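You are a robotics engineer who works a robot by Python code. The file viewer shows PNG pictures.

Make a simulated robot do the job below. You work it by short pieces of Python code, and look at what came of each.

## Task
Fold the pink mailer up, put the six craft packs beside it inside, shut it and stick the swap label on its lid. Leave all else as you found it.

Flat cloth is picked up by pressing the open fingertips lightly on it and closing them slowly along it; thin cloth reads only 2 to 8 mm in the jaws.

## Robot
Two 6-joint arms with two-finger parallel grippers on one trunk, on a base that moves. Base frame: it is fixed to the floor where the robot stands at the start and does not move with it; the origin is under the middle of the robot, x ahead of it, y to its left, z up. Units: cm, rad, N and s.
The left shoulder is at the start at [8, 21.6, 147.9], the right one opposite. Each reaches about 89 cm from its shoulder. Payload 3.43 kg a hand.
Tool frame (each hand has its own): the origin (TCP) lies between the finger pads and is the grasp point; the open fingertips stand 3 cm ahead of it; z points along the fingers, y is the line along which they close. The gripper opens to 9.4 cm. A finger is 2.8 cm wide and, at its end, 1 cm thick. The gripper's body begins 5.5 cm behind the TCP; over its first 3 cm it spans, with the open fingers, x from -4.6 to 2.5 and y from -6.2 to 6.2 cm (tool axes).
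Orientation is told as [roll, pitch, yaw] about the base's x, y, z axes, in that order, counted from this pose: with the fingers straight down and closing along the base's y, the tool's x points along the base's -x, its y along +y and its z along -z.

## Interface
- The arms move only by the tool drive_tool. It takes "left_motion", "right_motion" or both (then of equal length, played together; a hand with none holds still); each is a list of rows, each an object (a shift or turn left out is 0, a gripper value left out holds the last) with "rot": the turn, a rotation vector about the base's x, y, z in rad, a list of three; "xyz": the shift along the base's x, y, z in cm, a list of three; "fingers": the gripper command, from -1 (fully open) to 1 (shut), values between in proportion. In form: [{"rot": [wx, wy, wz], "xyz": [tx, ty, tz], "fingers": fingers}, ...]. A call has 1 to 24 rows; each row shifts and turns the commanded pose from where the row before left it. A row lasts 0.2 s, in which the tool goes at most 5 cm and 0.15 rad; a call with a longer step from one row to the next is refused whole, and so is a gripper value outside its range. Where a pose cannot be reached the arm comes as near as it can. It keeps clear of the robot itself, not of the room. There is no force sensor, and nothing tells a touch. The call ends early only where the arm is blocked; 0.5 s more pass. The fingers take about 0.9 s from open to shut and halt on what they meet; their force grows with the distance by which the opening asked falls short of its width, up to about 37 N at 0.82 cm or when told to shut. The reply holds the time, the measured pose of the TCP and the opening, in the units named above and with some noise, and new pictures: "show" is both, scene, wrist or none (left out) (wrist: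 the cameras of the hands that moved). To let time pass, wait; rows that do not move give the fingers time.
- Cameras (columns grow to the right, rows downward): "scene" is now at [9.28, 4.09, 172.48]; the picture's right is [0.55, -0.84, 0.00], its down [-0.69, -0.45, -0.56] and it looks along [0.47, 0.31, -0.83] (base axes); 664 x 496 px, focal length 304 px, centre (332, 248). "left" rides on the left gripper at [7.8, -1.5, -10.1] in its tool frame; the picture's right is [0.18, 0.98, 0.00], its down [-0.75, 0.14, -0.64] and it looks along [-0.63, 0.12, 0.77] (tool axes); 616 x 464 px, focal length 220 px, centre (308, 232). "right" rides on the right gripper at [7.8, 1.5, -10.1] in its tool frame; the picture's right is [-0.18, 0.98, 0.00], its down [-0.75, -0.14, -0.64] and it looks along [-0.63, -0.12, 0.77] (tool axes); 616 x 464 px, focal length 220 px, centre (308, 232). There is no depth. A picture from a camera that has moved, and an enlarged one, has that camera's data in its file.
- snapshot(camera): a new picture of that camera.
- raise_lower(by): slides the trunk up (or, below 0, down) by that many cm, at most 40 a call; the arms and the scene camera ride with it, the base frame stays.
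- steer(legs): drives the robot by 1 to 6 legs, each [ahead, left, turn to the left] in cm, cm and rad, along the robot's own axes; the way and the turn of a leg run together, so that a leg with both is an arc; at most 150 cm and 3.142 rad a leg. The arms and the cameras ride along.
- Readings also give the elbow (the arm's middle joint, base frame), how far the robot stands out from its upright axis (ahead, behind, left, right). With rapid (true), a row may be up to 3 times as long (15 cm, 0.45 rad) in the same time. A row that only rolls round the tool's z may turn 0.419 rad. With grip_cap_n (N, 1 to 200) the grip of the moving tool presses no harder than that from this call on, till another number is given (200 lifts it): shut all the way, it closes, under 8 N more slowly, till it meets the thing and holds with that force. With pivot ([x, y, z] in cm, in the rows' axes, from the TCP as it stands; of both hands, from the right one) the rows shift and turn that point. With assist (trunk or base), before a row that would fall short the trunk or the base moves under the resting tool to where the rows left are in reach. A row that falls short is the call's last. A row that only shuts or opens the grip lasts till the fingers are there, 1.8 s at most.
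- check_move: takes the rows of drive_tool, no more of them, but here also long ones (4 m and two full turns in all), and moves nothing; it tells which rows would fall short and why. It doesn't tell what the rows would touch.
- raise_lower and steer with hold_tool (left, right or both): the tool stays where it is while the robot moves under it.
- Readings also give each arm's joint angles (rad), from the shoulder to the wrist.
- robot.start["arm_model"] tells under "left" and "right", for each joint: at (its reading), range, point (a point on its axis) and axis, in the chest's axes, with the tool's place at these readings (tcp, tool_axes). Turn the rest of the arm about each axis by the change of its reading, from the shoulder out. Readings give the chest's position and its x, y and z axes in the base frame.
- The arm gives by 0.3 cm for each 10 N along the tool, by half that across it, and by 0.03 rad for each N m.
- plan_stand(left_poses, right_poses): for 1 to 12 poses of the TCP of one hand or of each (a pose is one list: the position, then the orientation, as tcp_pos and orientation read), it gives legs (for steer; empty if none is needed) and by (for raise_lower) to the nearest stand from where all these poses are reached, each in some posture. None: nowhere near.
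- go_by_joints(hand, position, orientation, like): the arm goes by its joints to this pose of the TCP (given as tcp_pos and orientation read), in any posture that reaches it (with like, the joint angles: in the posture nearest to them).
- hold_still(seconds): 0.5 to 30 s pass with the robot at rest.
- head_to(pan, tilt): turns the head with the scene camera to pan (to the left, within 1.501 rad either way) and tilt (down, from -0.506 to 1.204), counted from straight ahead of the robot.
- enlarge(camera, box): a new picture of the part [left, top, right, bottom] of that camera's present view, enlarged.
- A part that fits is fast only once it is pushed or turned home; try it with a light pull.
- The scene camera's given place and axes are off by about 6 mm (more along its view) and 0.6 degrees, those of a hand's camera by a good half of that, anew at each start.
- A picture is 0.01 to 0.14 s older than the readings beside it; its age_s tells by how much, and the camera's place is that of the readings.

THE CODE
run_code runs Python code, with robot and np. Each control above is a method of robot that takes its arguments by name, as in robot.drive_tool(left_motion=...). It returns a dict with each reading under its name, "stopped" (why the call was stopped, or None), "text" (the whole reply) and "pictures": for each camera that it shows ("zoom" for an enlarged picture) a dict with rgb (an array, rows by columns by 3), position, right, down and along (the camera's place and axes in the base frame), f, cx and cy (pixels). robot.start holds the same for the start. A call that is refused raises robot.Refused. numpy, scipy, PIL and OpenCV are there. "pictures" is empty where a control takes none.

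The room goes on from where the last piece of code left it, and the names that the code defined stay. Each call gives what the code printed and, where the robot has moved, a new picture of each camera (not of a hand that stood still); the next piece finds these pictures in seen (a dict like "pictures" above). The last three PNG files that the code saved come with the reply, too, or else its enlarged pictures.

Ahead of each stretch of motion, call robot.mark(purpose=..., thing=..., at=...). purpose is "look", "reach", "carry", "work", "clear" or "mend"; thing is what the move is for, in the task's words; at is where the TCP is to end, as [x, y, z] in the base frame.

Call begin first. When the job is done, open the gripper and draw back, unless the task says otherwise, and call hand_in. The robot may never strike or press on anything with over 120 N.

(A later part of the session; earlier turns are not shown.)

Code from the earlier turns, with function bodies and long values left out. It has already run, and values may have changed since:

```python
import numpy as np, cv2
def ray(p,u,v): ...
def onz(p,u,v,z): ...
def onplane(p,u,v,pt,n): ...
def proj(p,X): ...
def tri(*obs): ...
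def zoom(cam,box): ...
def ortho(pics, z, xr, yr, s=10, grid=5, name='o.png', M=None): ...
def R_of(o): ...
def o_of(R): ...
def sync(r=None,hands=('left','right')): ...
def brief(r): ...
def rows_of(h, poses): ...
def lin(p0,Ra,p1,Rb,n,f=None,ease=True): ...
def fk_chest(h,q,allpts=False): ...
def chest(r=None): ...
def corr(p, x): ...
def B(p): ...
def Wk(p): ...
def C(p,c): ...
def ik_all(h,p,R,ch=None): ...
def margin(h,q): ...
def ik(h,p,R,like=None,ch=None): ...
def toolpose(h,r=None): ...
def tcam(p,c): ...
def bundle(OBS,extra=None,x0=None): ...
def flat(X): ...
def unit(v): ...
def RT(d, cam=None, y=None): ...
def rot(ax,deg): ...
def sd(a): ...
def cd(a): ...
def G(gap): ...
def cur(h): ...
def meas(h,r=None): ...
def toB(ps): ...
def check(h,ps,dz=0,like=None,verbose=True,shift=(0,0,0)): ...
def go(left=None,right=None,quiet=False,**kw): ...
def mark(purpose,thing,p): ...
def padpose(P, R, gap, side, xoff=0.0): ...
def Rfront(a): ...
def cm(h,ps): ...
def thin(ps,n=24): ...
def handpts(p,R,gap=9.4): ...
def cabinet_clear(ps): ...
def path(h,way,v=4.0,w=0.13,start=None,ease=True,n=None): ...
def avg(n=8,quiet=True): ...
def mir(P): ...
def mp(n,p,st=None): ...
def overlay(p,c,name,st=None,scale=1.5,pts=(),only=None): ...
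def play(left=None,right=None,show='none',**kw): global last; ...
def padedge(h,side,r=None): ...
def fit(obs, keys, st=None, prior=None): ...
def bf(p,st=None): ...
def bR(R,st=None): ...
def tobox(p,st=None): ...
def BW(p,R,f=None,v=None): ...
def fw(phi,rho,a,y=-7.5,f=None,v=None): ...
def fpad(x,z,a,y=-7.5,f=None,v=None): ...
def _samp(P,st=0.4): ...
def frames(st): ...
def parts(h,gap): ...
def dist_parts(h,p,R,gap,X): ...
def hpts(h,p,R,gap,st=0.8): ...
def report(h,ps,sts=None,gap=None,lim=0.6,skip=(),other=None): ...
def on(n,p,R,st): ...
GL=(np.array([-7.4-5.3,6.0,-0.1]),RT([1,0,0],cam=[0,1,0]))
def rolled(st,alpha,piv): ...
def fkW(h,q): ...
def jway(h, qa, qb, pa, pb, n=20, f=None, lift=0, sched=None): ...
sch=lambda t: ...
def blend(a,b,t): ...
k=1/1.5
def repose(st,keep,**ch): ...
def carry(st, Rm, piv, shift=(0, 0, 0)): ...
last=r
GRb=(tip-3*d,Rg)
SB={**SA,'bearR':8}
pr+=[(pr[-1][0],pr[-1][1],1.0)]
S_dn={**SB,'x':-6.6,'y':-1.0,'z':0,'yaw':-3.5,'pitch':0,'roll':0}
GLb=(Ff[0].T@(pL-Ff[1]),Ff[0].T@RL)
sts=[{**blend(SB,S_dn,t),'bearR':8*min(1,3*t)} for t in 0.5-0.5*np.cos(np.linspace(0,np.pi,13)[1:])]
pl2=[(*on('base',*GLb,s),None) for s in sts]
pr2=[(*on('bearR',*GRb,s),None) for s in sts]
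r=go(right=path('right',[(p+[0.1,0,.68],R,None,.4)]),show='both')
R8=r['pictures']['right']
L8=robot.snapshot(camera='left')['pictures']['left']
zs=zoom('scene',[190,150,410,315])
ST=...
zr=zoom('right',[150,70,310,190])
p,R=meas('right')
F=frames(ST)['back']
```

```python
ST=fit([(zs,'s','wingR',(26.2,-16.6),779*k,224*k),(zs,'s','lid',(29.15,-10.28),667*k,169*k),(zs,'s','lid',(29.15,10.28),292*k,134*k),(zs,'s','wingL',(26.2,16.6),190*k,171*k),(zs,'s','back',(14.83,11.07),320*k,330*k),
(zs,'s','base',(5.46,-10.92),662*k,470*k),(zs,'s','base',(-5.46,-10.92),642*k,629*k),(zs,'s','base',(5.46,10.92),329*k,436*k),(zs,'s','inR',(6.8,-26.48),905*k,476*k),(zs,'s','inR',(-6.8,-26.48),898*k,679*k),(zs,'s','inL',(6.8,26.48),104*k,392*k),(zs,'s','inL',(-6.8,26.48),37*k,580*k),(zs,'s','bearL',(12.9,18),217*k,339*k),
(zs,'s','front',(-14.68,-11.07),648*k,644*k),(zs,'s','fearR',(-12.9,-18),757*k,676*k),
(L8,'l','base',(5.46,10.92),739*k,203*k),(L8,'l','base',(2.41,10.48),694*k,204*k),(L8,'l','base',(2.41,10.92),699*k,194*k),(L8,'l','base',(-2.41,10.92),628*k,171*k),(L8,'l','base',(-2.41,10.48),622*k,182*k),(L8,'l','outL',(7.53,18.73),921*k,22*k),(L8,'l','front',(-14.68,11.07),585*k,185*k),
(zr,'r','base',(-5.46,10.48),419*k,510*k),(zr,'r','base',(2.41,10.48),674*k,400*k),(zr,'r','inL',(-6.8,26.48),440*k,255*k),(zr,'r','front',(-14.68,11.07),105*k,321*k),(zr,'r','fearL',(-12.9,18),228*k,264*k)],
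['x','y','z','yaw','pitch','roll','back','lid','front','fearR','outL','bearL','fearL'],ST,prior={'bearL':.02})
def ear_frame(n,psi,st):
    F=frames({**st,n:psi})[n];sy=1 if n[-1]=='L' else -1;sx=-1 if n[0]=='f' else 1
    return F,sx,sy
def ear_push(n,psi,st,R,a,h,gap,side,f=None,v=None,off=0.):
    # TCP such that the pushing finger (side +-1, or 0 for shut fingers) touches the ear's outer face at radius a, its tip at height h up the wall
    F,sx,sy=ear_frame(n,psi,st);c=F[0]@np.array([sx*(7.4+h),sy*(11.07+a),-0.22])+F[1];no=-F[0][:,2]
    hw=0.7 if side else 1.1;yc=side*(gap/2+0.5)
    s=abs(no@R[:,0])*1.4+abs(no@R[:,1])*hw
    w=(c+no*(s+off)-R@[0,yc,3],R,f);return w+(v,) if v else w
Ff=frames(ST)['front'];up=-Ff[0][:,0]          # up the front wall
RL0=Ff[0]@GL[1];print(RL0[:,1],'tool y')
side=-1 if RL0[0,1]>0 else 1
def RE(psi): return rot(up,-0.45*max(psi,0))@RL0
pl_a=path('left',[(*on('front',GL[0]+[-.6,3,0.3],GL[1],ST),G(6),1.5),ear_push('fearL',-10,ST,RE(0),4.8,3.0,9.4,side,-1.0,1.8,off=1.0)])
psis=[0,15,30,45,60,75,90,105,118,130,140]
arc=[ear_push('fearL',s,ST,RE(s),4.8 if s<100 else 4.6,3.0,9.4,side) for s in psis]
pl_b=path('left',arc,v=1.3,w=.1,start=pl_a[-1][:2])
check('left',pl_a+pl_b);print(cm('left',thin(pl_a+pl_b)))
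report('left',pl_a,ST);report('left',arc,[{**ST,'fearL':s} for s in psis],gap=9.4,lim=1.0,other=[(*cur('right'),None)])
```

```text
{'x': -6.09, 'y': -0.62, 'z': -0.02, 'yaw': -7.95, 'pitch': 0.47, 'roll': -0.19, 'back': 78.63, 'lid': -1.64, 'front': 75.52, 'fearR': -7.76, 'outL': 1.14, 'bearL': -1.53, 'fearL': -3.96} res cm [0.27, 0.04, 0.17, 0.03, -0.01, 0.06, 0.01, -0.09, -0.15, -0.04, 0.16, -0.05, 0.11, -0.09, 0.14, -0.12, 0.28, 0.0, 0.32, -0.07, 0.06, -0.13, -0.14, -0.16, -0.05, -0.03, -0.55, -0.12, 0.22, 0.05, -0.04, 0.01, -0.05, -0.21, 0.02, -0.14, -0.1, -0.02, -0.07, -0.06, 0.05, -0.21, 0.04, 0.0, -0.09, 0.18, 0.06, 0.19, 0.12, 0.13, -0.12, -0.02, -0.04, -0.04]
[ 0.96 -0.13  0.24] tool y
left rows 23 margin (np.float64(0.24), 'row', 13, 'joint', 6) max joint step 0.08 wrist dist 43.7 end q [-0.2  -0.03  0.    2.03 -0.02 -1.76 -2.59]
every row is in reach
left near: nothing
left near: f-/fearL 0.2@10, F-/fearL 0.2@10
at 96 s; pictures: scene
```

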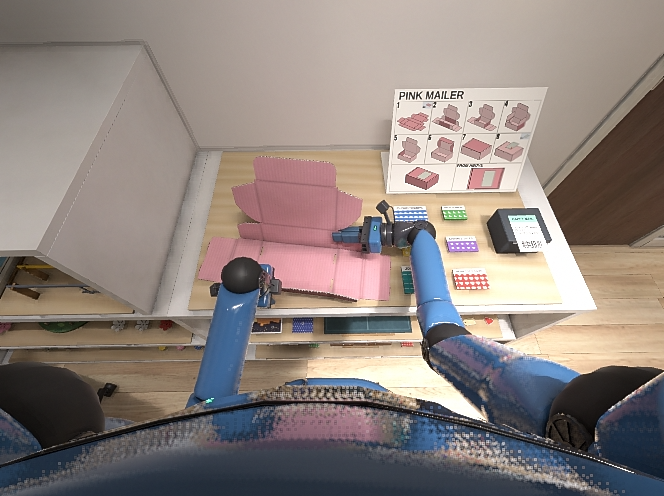

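```python
mark('reach','pink mailer left front ear',pl_a[-1][0])
r=go(left=pl_a,show='both');L8=r['pictures']['left'];overlay(L8,'l','a.png')
zs=zoom('scene',[190,150,410,315]);overlay(zs,'s','c.png')
```

```text
left at [-10.56  15.87   6.49] err [-0.09  0.27  0.21] rot err [-0.005, 0.002, 0.006] gap 9.39
at 98 s; pictures: scene, left, a.png, c.png
```

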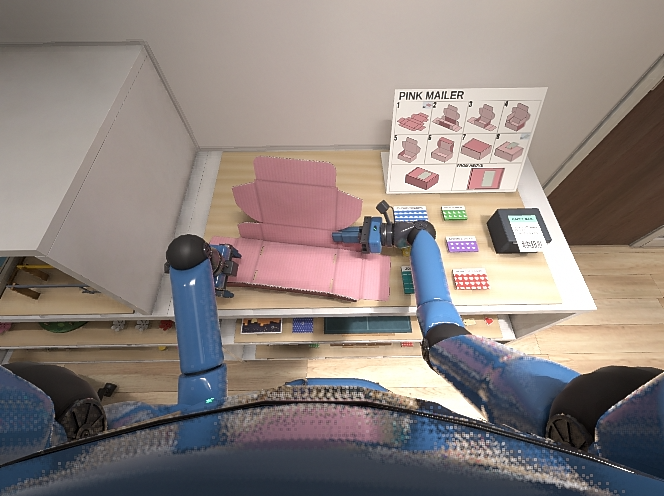

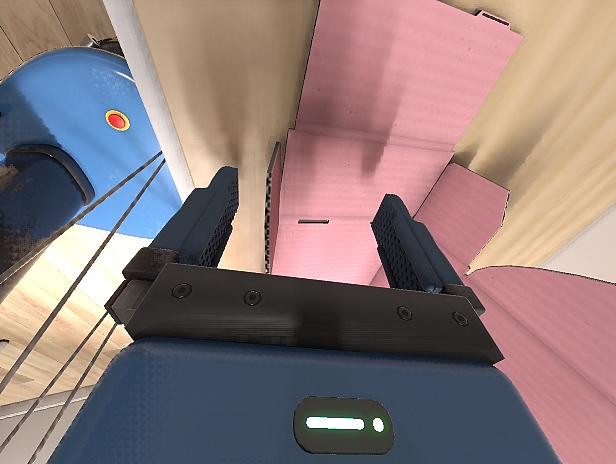

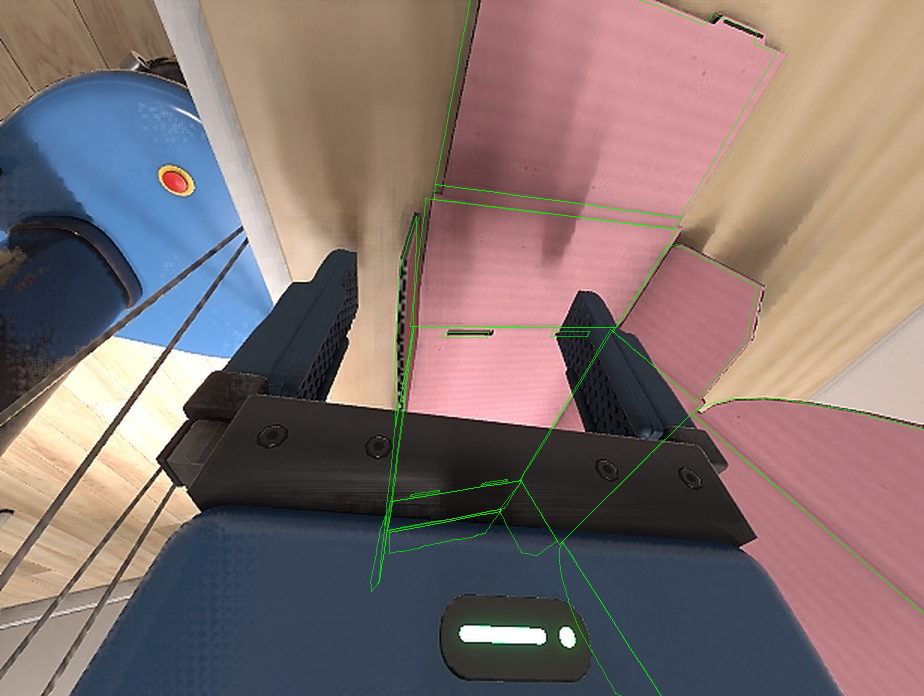

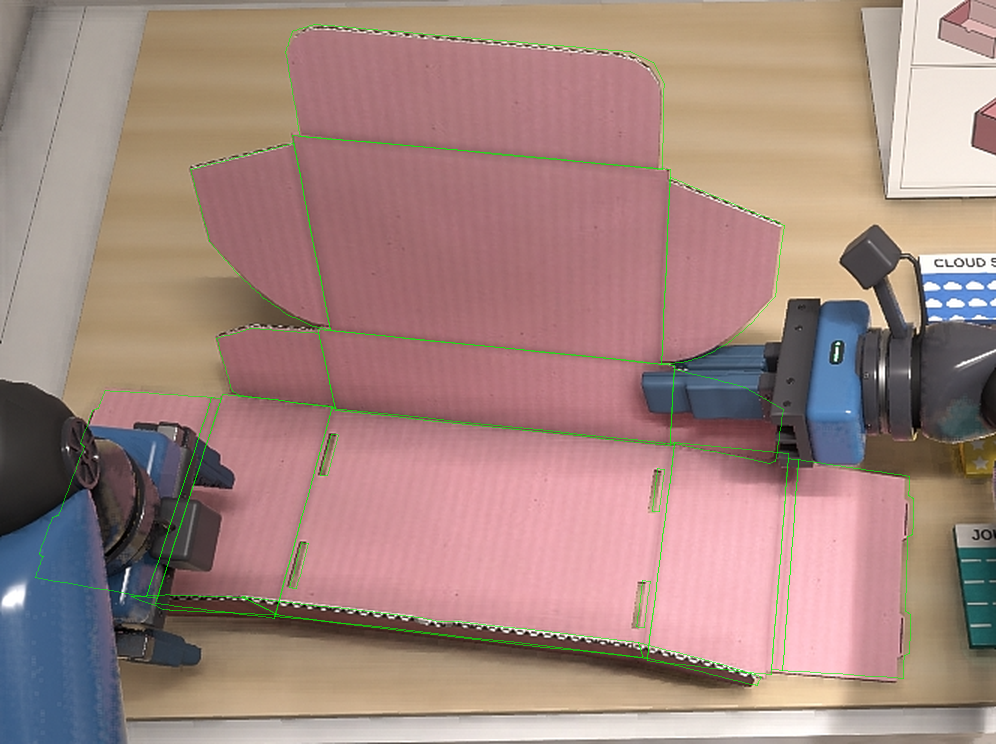

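```python
mark('work','pink mailer left front ear',pl_b[-1][0])
r=go(left=pl_b,show='both');L8=r['pictures']['left'];overlay(L8,'l','a.png',{**ST,'fearL':140})
zr=zoom('right',[120,60,320,210]);overlay(zr,'r','b.png',{**ST,'fearL':140})
```

```text
left at [-8.53  4.77  7.56] err [-0.54  1.09  0.22] rot err [0.027, 0.017, -0.003] gap 9.4
at 101 s; pictures: scene, right, left, a.png, b.png
```

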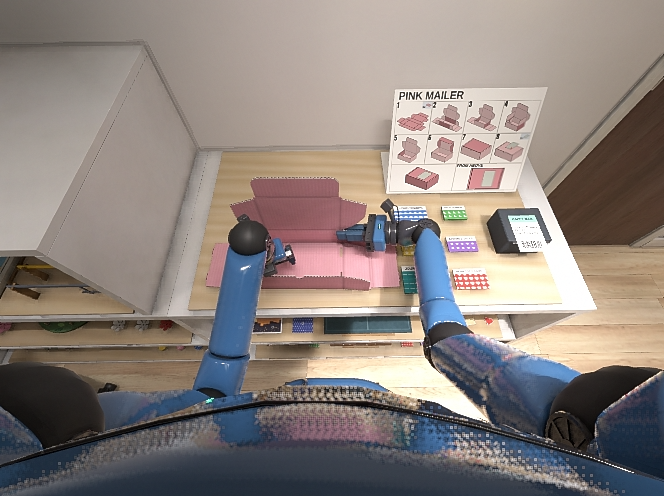

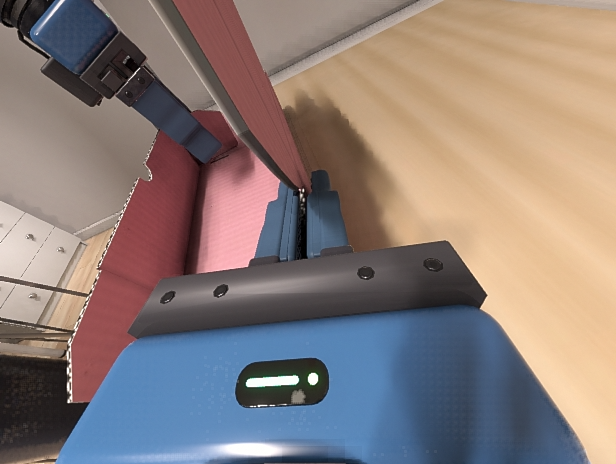

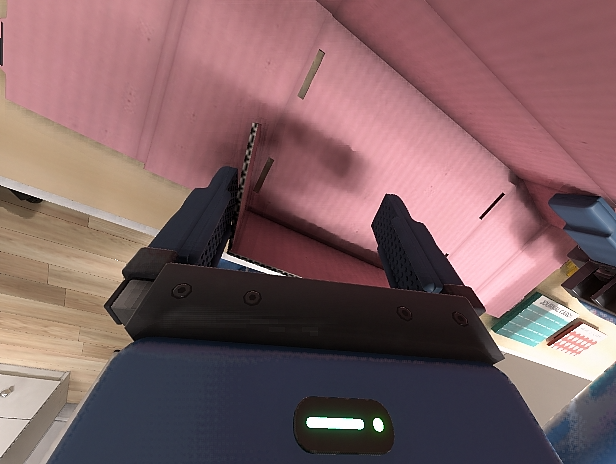

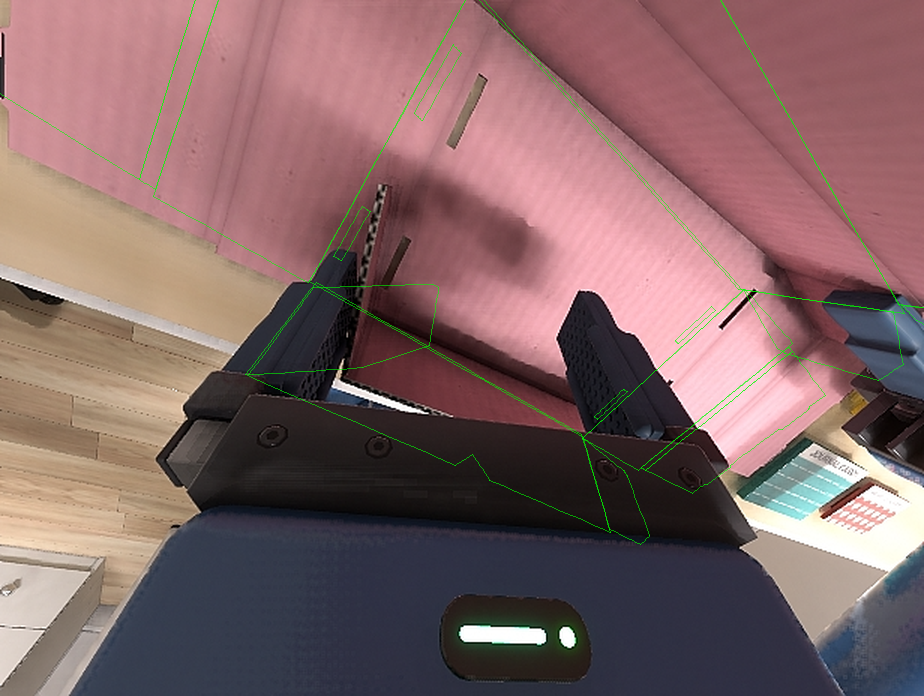

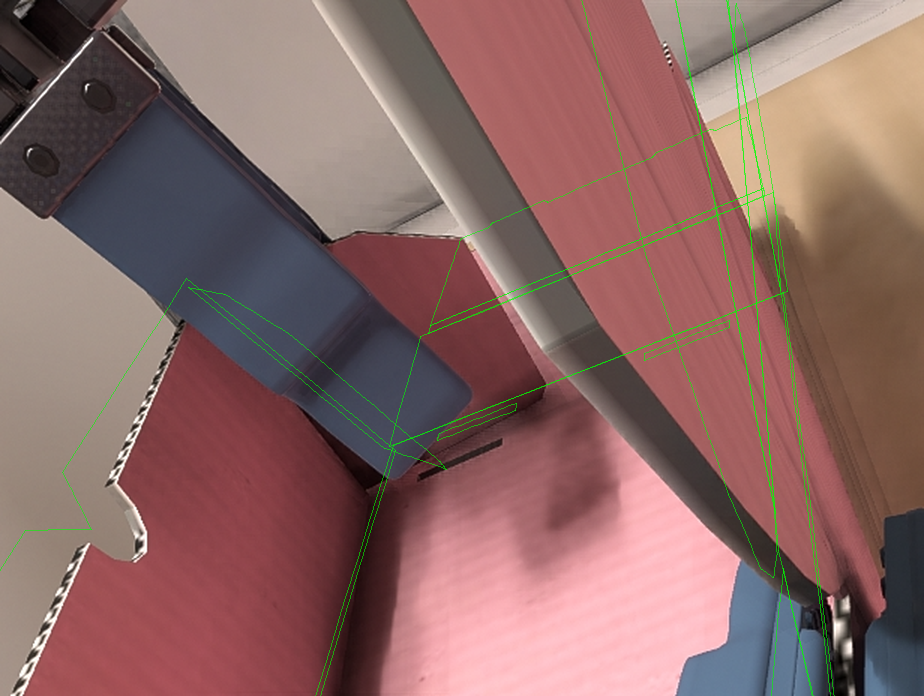

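```python
print('right err',meas('right')[0]-cur('right')[0],last['right_finger_gap'])
p,R=cur('left');pl=path('left',[(p+[-0.8,3.0,0.2],R,None,1.0)]);mark('mend','pink mailer left front ear',pl[-1][0])
r=go(left=pl,show='both');L8=r['pictures']['left'];R8=robot.snapshot(camera='right')['pictures']['right']
print('right err',meas('right')[0]-cur('right')[0],last['right_finger_gap'])
zs=zoom('scene',[195,160,415,325]);zr=zoom('right',[60,60,340,270])
```

```text
right err [ 0.62 -1.22  0.24] 0.87
left at [-8.67  6.77  7.51] err [ 0.12  0.09 -0.03] rot err [-0.002, 0.008, -0.002] gap 9.39
right err [ 0.07 -0.09  0.21] 0.61
at 103 s; pictures: scene, right, left, 232_zoom.png, 233_zoom.png
```

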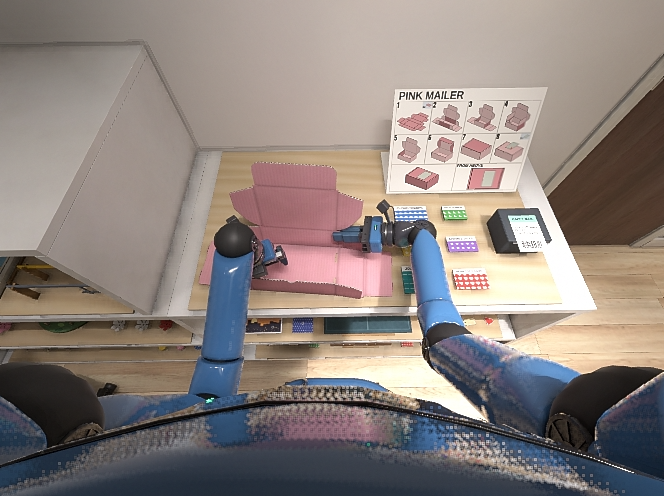

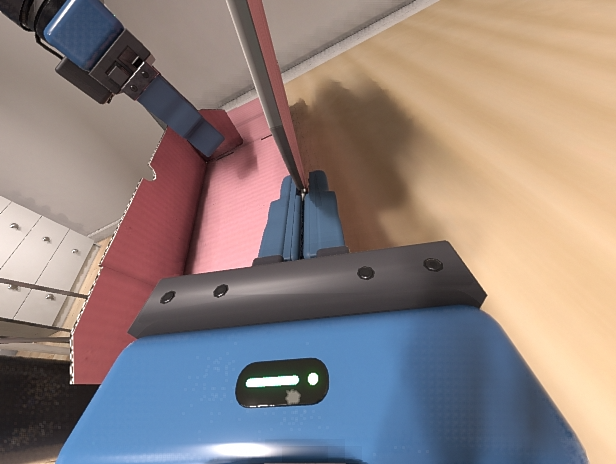

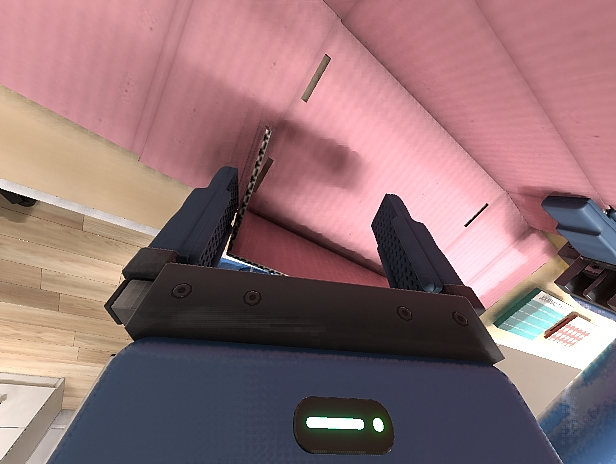

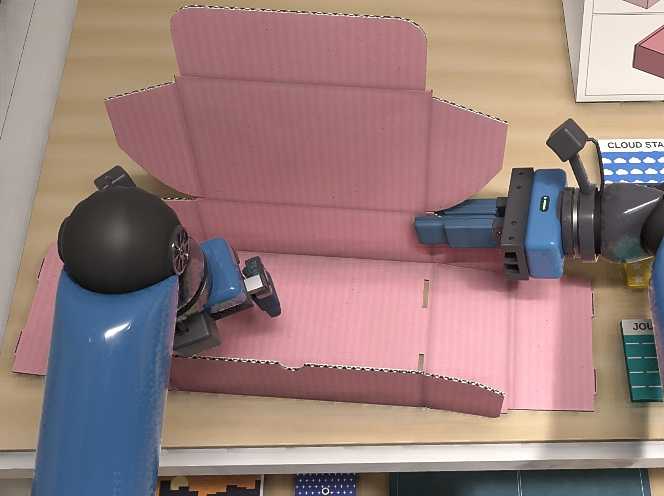

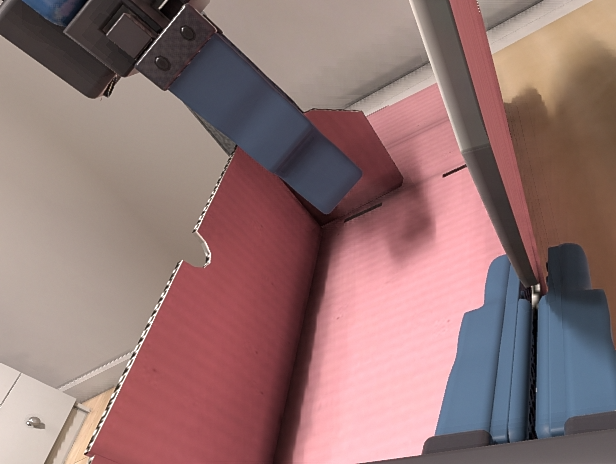

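```python
ST=fit([(zs,'s','wingR',(26.2,-16.6),507,123),(zs,'s','lid',(29.15,-10.28),432,91),(zs,'s','lid',(29.15,10.28),174,75),(zs,'s','wingL',(26.2,16.6),105,100),(zs,'s','back',(14.83,11.07),197,200),
(zs,'s','base',(5.46,-10.92),429,279),(zs,'s','base',(2.41,-10.92),427,308),(zs,'s','inR',(6.8,-26.48),590,278),(zs,'s','inR',(-6.8,-26.48),593,411),(zs,'s','inL',(6.8,26.48),54,243),(zs,'s','inL',(-6.8,26.48),12,372),
(zs,'s','front',(-14.68,-11.07),423,372),(zs,'s','fearR',(-12.9,-18),503,395),
(L8,'l','base',(5.46,10.92),324,54),(L8,'l','base',(2.41,10.48),307,101),(L8,'l','base',(5.46,-10.92),489,205),(L8,'l','base',(2.41,-10.48),464,226),(L8,'l','outL',(-7.53,18.73),139,161),(L8,'l','fearL',(-12.9,18),271,127),(L8,'l','front',(-14.68,11.07),232,252),
(zr,'r','base',(-5.46,10.48),345,223),(zr,'r','base',(2.41,10.48),443,177),(zr,'r','front',(-14.68,-11.07),88,455),(zr,'r','fearL',(-12.9,18),362,110),(zr,'r','fearL',(-8.1,18),402,181)],
['x','y','z','yaw','pitch','roll','back','lid','front','fearR','outL','fearL'],{**ST,'front':88,'fearL':80,'yaw':-4})
overlay(L8,'l','a.png');overlay(zr,'r','b.png');overlay(zs,'s','c.png')
def grip_in(h,n,st=None):
    p,R=meas(h);F=frames(st or ST)[n];return F[0].T@(p-F[1]),F[0].T@R
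print(grip_in('right','back'));report('left',[(*meas('left'),None)],ST,lim=1.5)
```

```text
{'x': -6.25, 'y': -1.0, 'z': 0.11, 'yaw': -4.98, 'pitch': 0.45, 'roll': 0.85, 'back': 83.62, 'lid': -3.53, 'front': 92.12, 'fearR': -8.35, 'outL': -2.11, 'fearL': 81.28} res cm [0.2, 0.13, 0.1, 0.02, 0.06, -0.01, -0.03, -0.11, -0.3, -0.08, 0.05, 0.02, 0.06, -0.06, 0.1, -0.03, 0.18, -0.03, -0.22, 0.14, 0.04, -0.02, 0.13, -0.2, 0.18, 0.03, 0.12, -0.14, -0.09, -0.0, -0.05, 0.0, -0.02, -0.03, -0.09, -0.2, -0.12, 0.12, -0.33, -0.07, -0.1, 0.06, 0.06, 0.18, -0.12, 0.03, 0.04, 0.19, 0.11, -0.07]
(array([ 13.82, -12.57,  -0.24]), array([[ 0.97, -0.04, -0.23],
       [ 0.23, -0.11,  0.97],
       [-0.07, -0.99, -0.1 ]]))
left near: f-/fearL -0.0@0, F-/fearL 0.1@0, F-/front 0.7@0, f-/front 1.1@0
at 103 s; pictures: a.png, b.png, c.png
```

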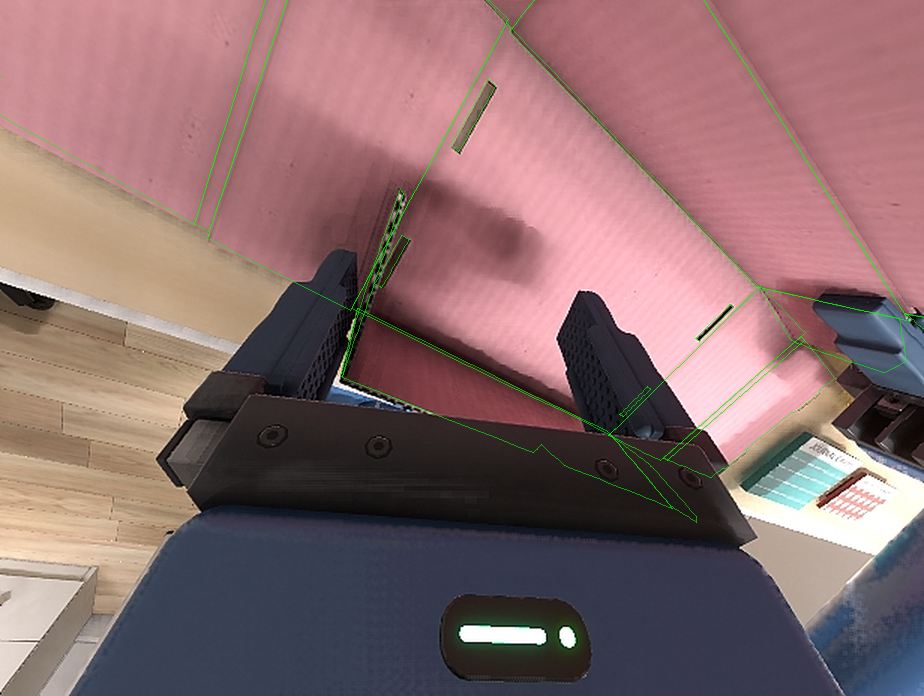

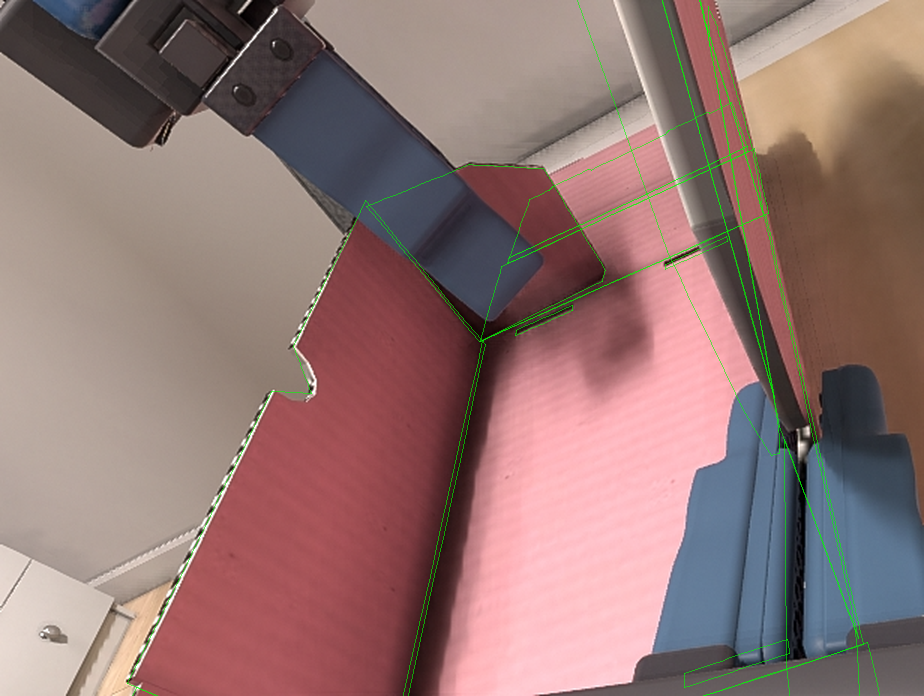

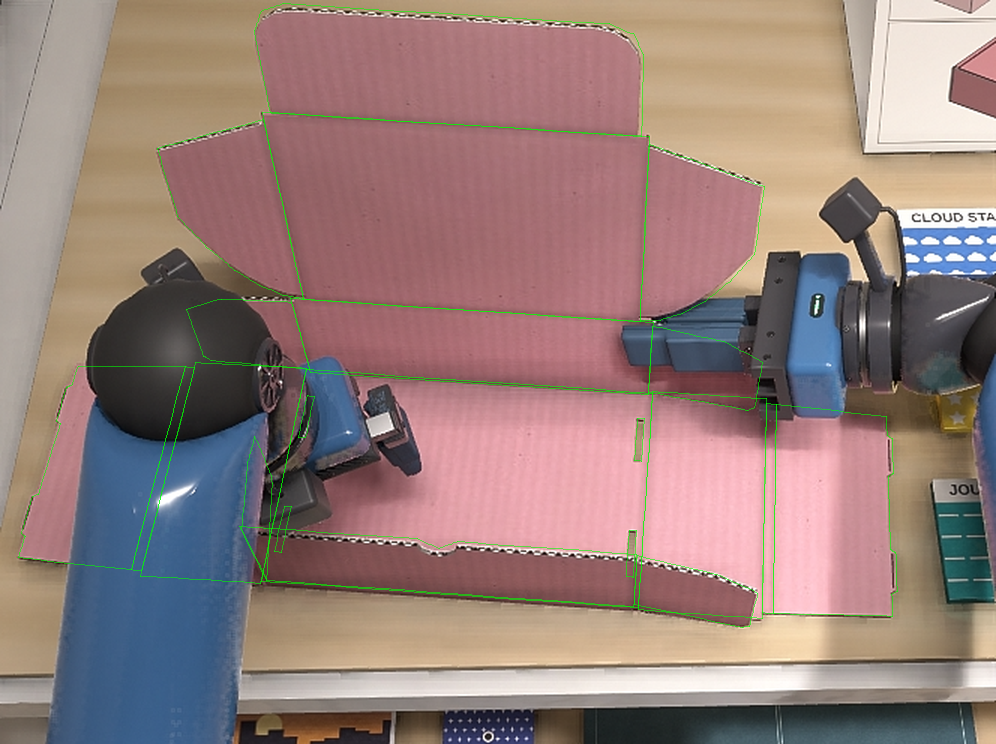

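```python
SW={**ST,'front':78}
Ff=frames(SW)['front'];up=-Ff[0][:,0];RL0=Ff[0]@GL[1]
RE2=rot(up,-52)@RL0
p,R=cur('left');print(p)
w1=ear_push('fearL',48,SW,RE2,5.6,3.0,9.4,side);print(w1[0])
pl=path('left',[(p+[-.6,1.5,0],R,None,1.0),(w1[0],RE2,None,1.0)],w=.08)
mark('mend','pink mailer left front ear',pl[-1][0]);print(cm('left',pl))
r=go(left=pl,show='both');L8=r['pictures']['left']
zr=zoom('right',[60,60,340,270]);overlay(L8,'l','a.png',{**SW,'fearL':48});overlay(zr,'r','b.png',{**SW,'fearL':48})
```

```text
[-8.79  6.68  7.54]
[-7.25 10.42  7.47]
every row is in reach
left at [-7.26 10.59  7.55] err [-0.01  0.17  0.08] rot err [-0.009, 0.001, 0.002] gap 9.39
at 104 s; pictures: scene, left, a.png, b.png
```

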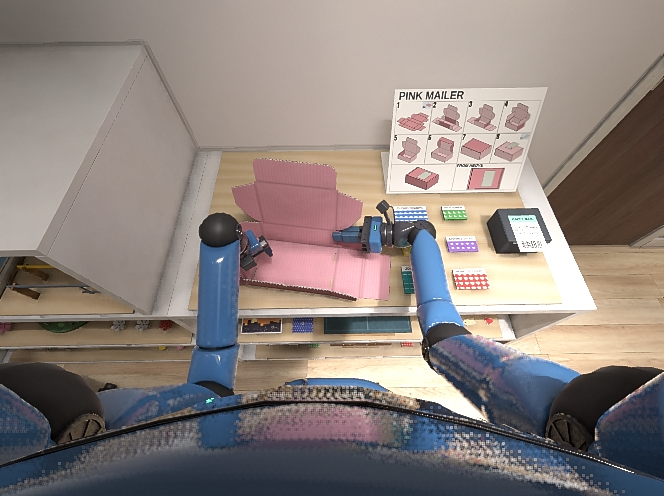

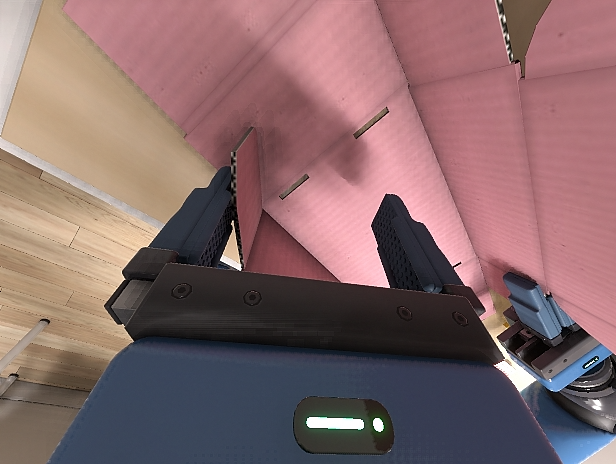

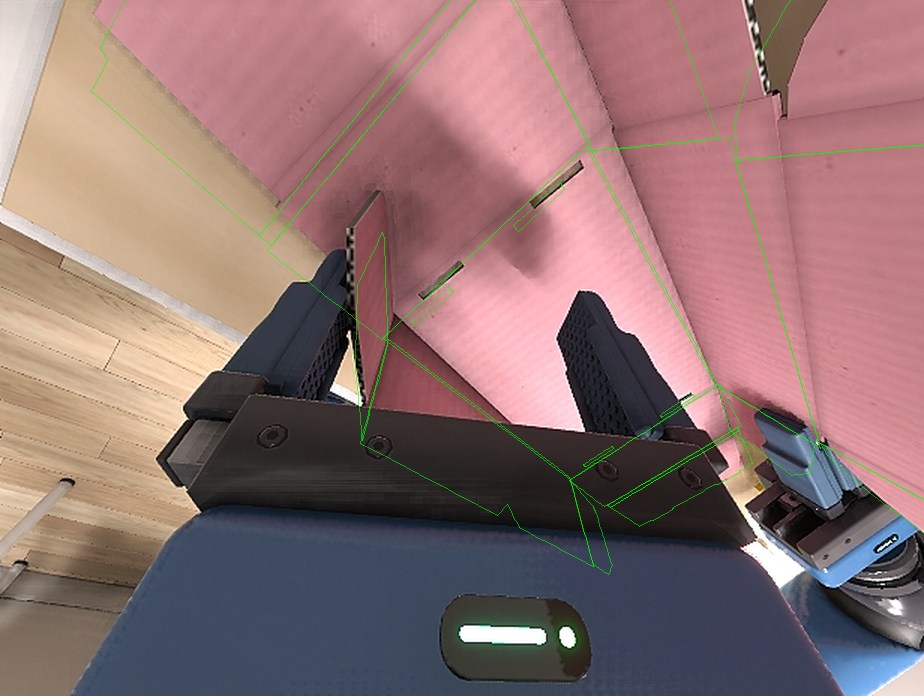

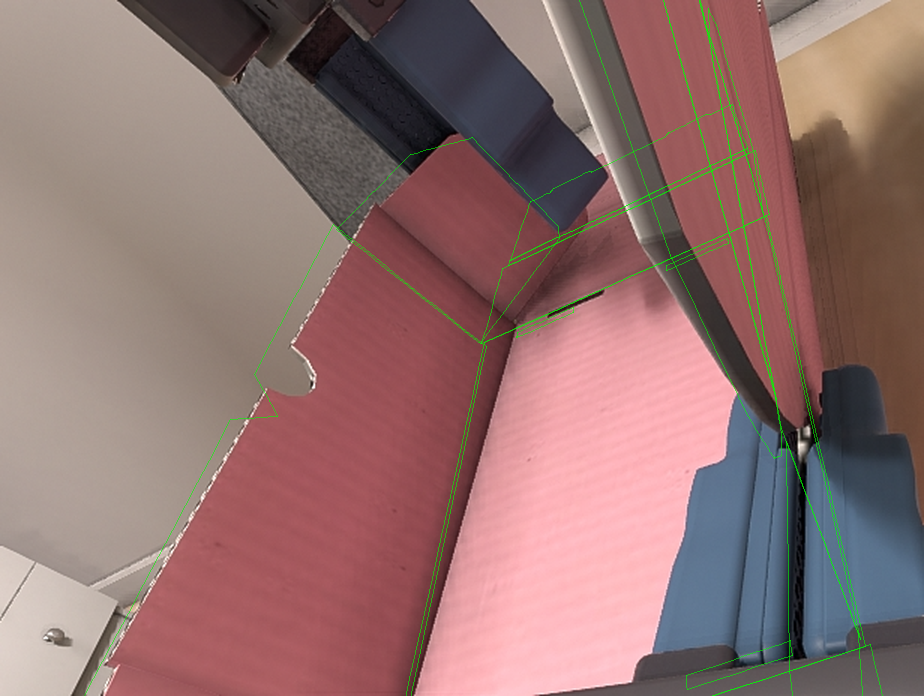

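```python
zs=zoom('scene',[195,150,415,315])
ST=fit([(L8,'l','base',(5.46,10.92),384,107),(L8,'l','base',(2.41,10.48),356,138),(L8,'l','base',(-2.41,10.92),305,174),(L8,'l','base',(-5.46,10.48),282,200),(L8,'l','outL',(-7.53,18.73),185,138),(L8,'l','inL',(-6.8,26.48),63,8),(L8,'l','fearL',(-12.9,18),235,152),(L8,'l','fearL',(-8.1,18),255,127),(L8,'l','back',(14.83,11.07),519,61),(L8,'l','base',(5.46,-10.92),462,264),
(zr,'r','base',(-5.46,10.48),548*k,317*k),(zr,'r','front',(-14.68,-11.07),106*k,663*k),(zr,'r','front',(-14.68,11.07),374*k,205*k),(zr,'r','front',(-14.68,1.12),293*k,345*k)],
['x','y','z','yaw','pitch','roll','back','front','outL','fearL'],{**ST,'front':78,'fearL':40,'yaw':-8})
overlay(zs,'s','c.png')
SW={**ST,'front':78}
psis=[42,55,68,80,90,100]
arc=[ear_push('fearL',s,SW,RE2,5.7,3.0,9.4,side) for s in psis]
pl=path('left',arc,v=1.2);print(cur('left')[0],[np.round(a[0],1).tolist() for a in arc]);print(cm('left',pl))
report('left',arc,[{**SW,'fearL':s} for s in psis],gap=9.4,lim=1.0)
```

```text
{'x': -5.52, 'y': -0.55, 'z': -0.04, 'yaw': -8.71, 'pitch': 0.35, 'roll': 0.22, 'back': 80.53, 'front': 78.81, 'outL': -1.02, 'fearL': 42.14} res cm [0.21, -0.1, -0.02, 0.04, 0.04, -0.04, -0.04, -0.01, -0.23, -0.03, 0.01, 0.03, 0.05, -0.06, -0.04, -0.05, -0.05, -0.06, 0.03, -0.03, -0.04, 0.21, -0.08, 0.16, 0.08, -0.14, -0.09, 0.09]
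[-7.25 10.42  7.47] [[-5.9, 11.6, 7.0], [-5.0, 10.6, 7.3], [-4.4, 9.8, 7.4], [-4.0, 8.8, 7.5], [-3.8, 7.9, 7.6], [-3.8, 7.0, 7.6]]
every row is in reach
left near: F-/fearL 0.2@5, f-/fearL 0.2@5
at 104 s; pictures: scene, c.png
```

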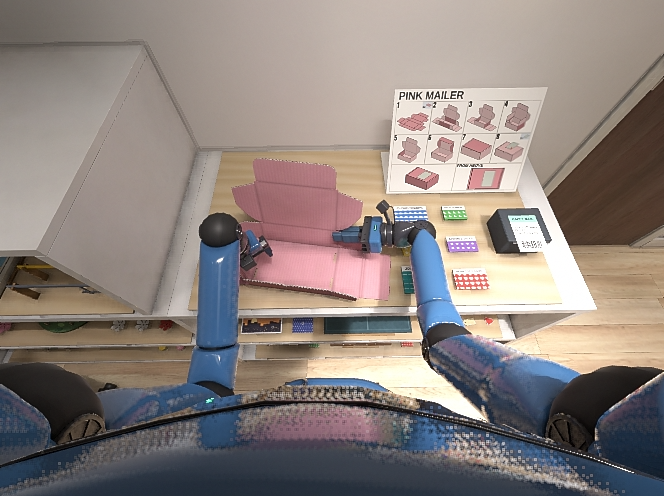

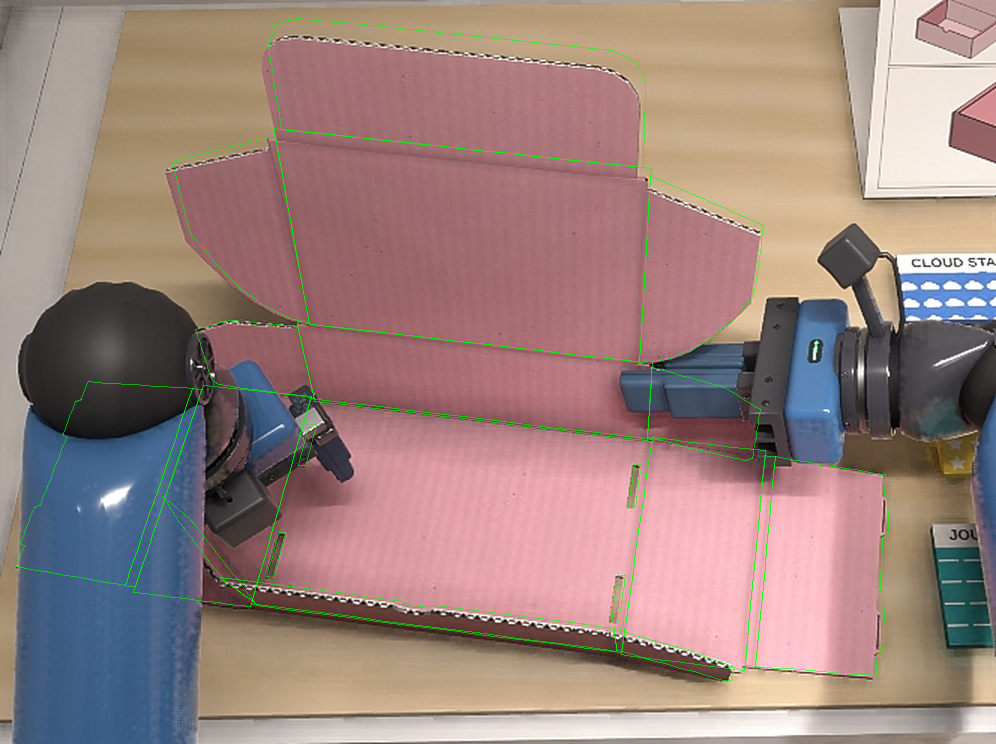

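```python
arc=[ear_push('fearL',42,SW,RE2,5.3,3.0,9.4,side,off=.4)]+[ear_push('fearL',s,SW,RE2,5.3,3.0,9.4,side) for s in psis[1:]]
pl=path('left',arc,v=1.2);mark('work','pink mailer left front ear',pl[-1][0])
r=go(left=pl,show='both');L8=r['pictures']['left'];print('right err',meas('right')[0]-cur('right')[0],last['right_finger_gap'])
zr=zoom('right',[60,60,340,270]);overlay(L8,'l','a.png',{**SW,'fearL':100});overlay(zr,'r','b.png',{**SW,'fearL':100})
```

```text
left at [-4.31  7.37  7.66] err [-0.15  0.26  0.14] rot err [-0.007, 0.0, -0.001] gap 9.39
right err [-0.04 -0.06  0.08] 0.6
at 106 s; pictures: scene, left, a.png, b.png
```

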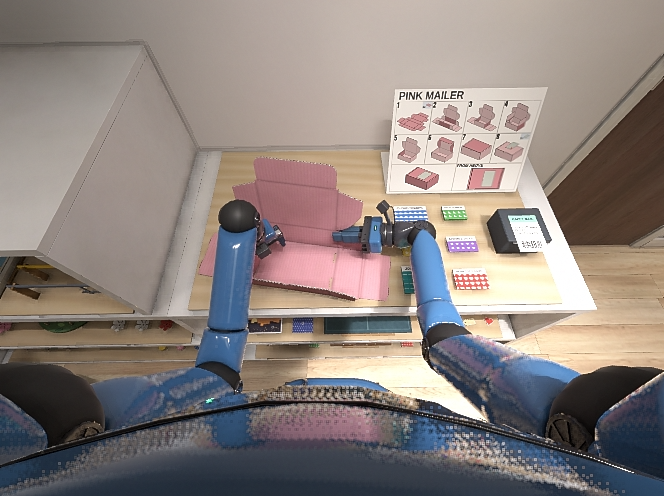

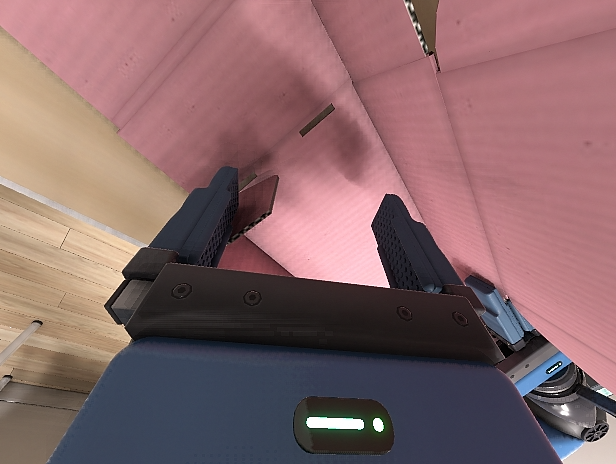

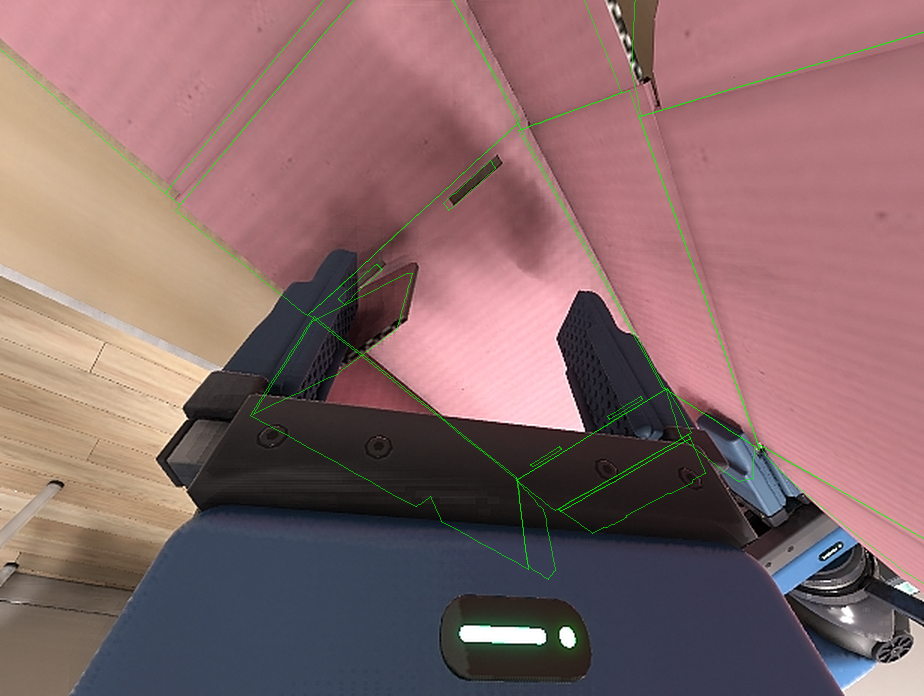

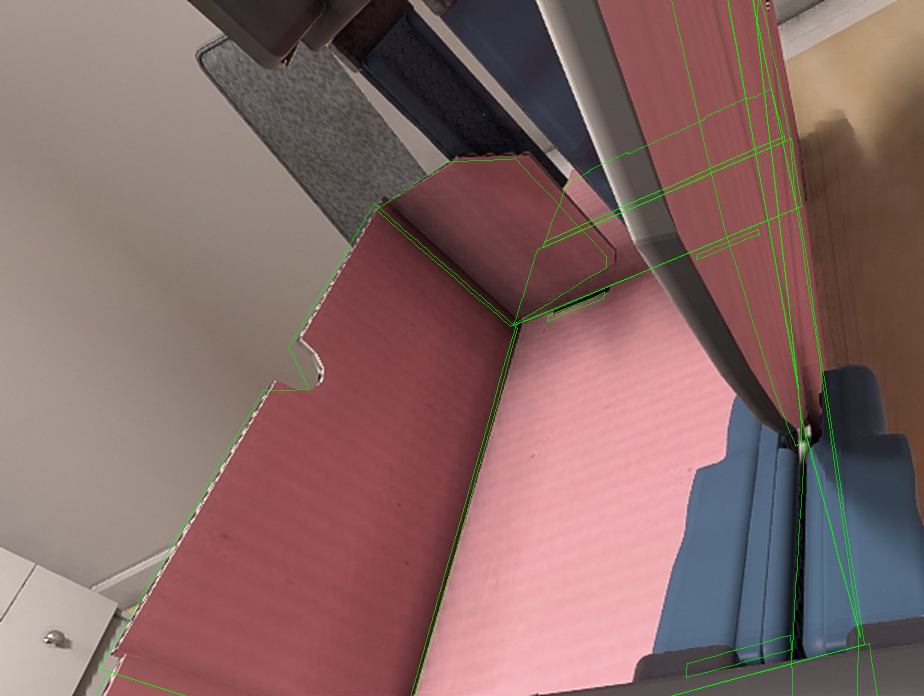

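```python
psis=[112,124,135,145]
arc=[ear_push('fearL',s,SW,RE2,5.1,3.0,9.4,side) for s in psis]
report('left',arc,[{**SW,'fearL':s} for s in psis],gap=9.4,lim=1.0)
pl=path('left',arc,v=1.1);mark('work','pink mailer left front ear',pl[-1][0])
r=go(left=pl+[pl[-1]]*4,show='wrist');L8=r['pictures']['left'];overlay(L8,'l','a.png',{**SW,'fearL':145})
arc=[ear_push('fearL',s,SW,RE2,5.2,3.0,9.4,side) for s in(130,115,100,85)]+[ear_push('fearL',62,SW,RE2,5.4,4.0,9.4,side)]
pl=path('left',arc,v=1.6);mark('clear','pink mailer left front ear',pl[-1][0])
r=go(left=pl,show='wrist');L8=r['pictures']['left'];overlay(L8,'l','b.png',{**SW,'fearL':75})
zr=zoom('right',[60,60,340,270]);overlay(zr,'r','c.png',{**SW,'fearL':75})
```

```text
left near: F-/fearL 0.1@3, f-/fearL 0.1@2
left at [-5.99  3.5   7.48] err [0.01 0.12 0.23] rot err [-0.007, 0.0, -0.001] gap 9.39
left at [-5.17 10.26  8.51] err [-0.01  0.13  0.26] rot err [-0.01, 0.002, -0.0] gap 9.39
at 109 s; pictures: scene, left, a.png, b.png, c.png
```

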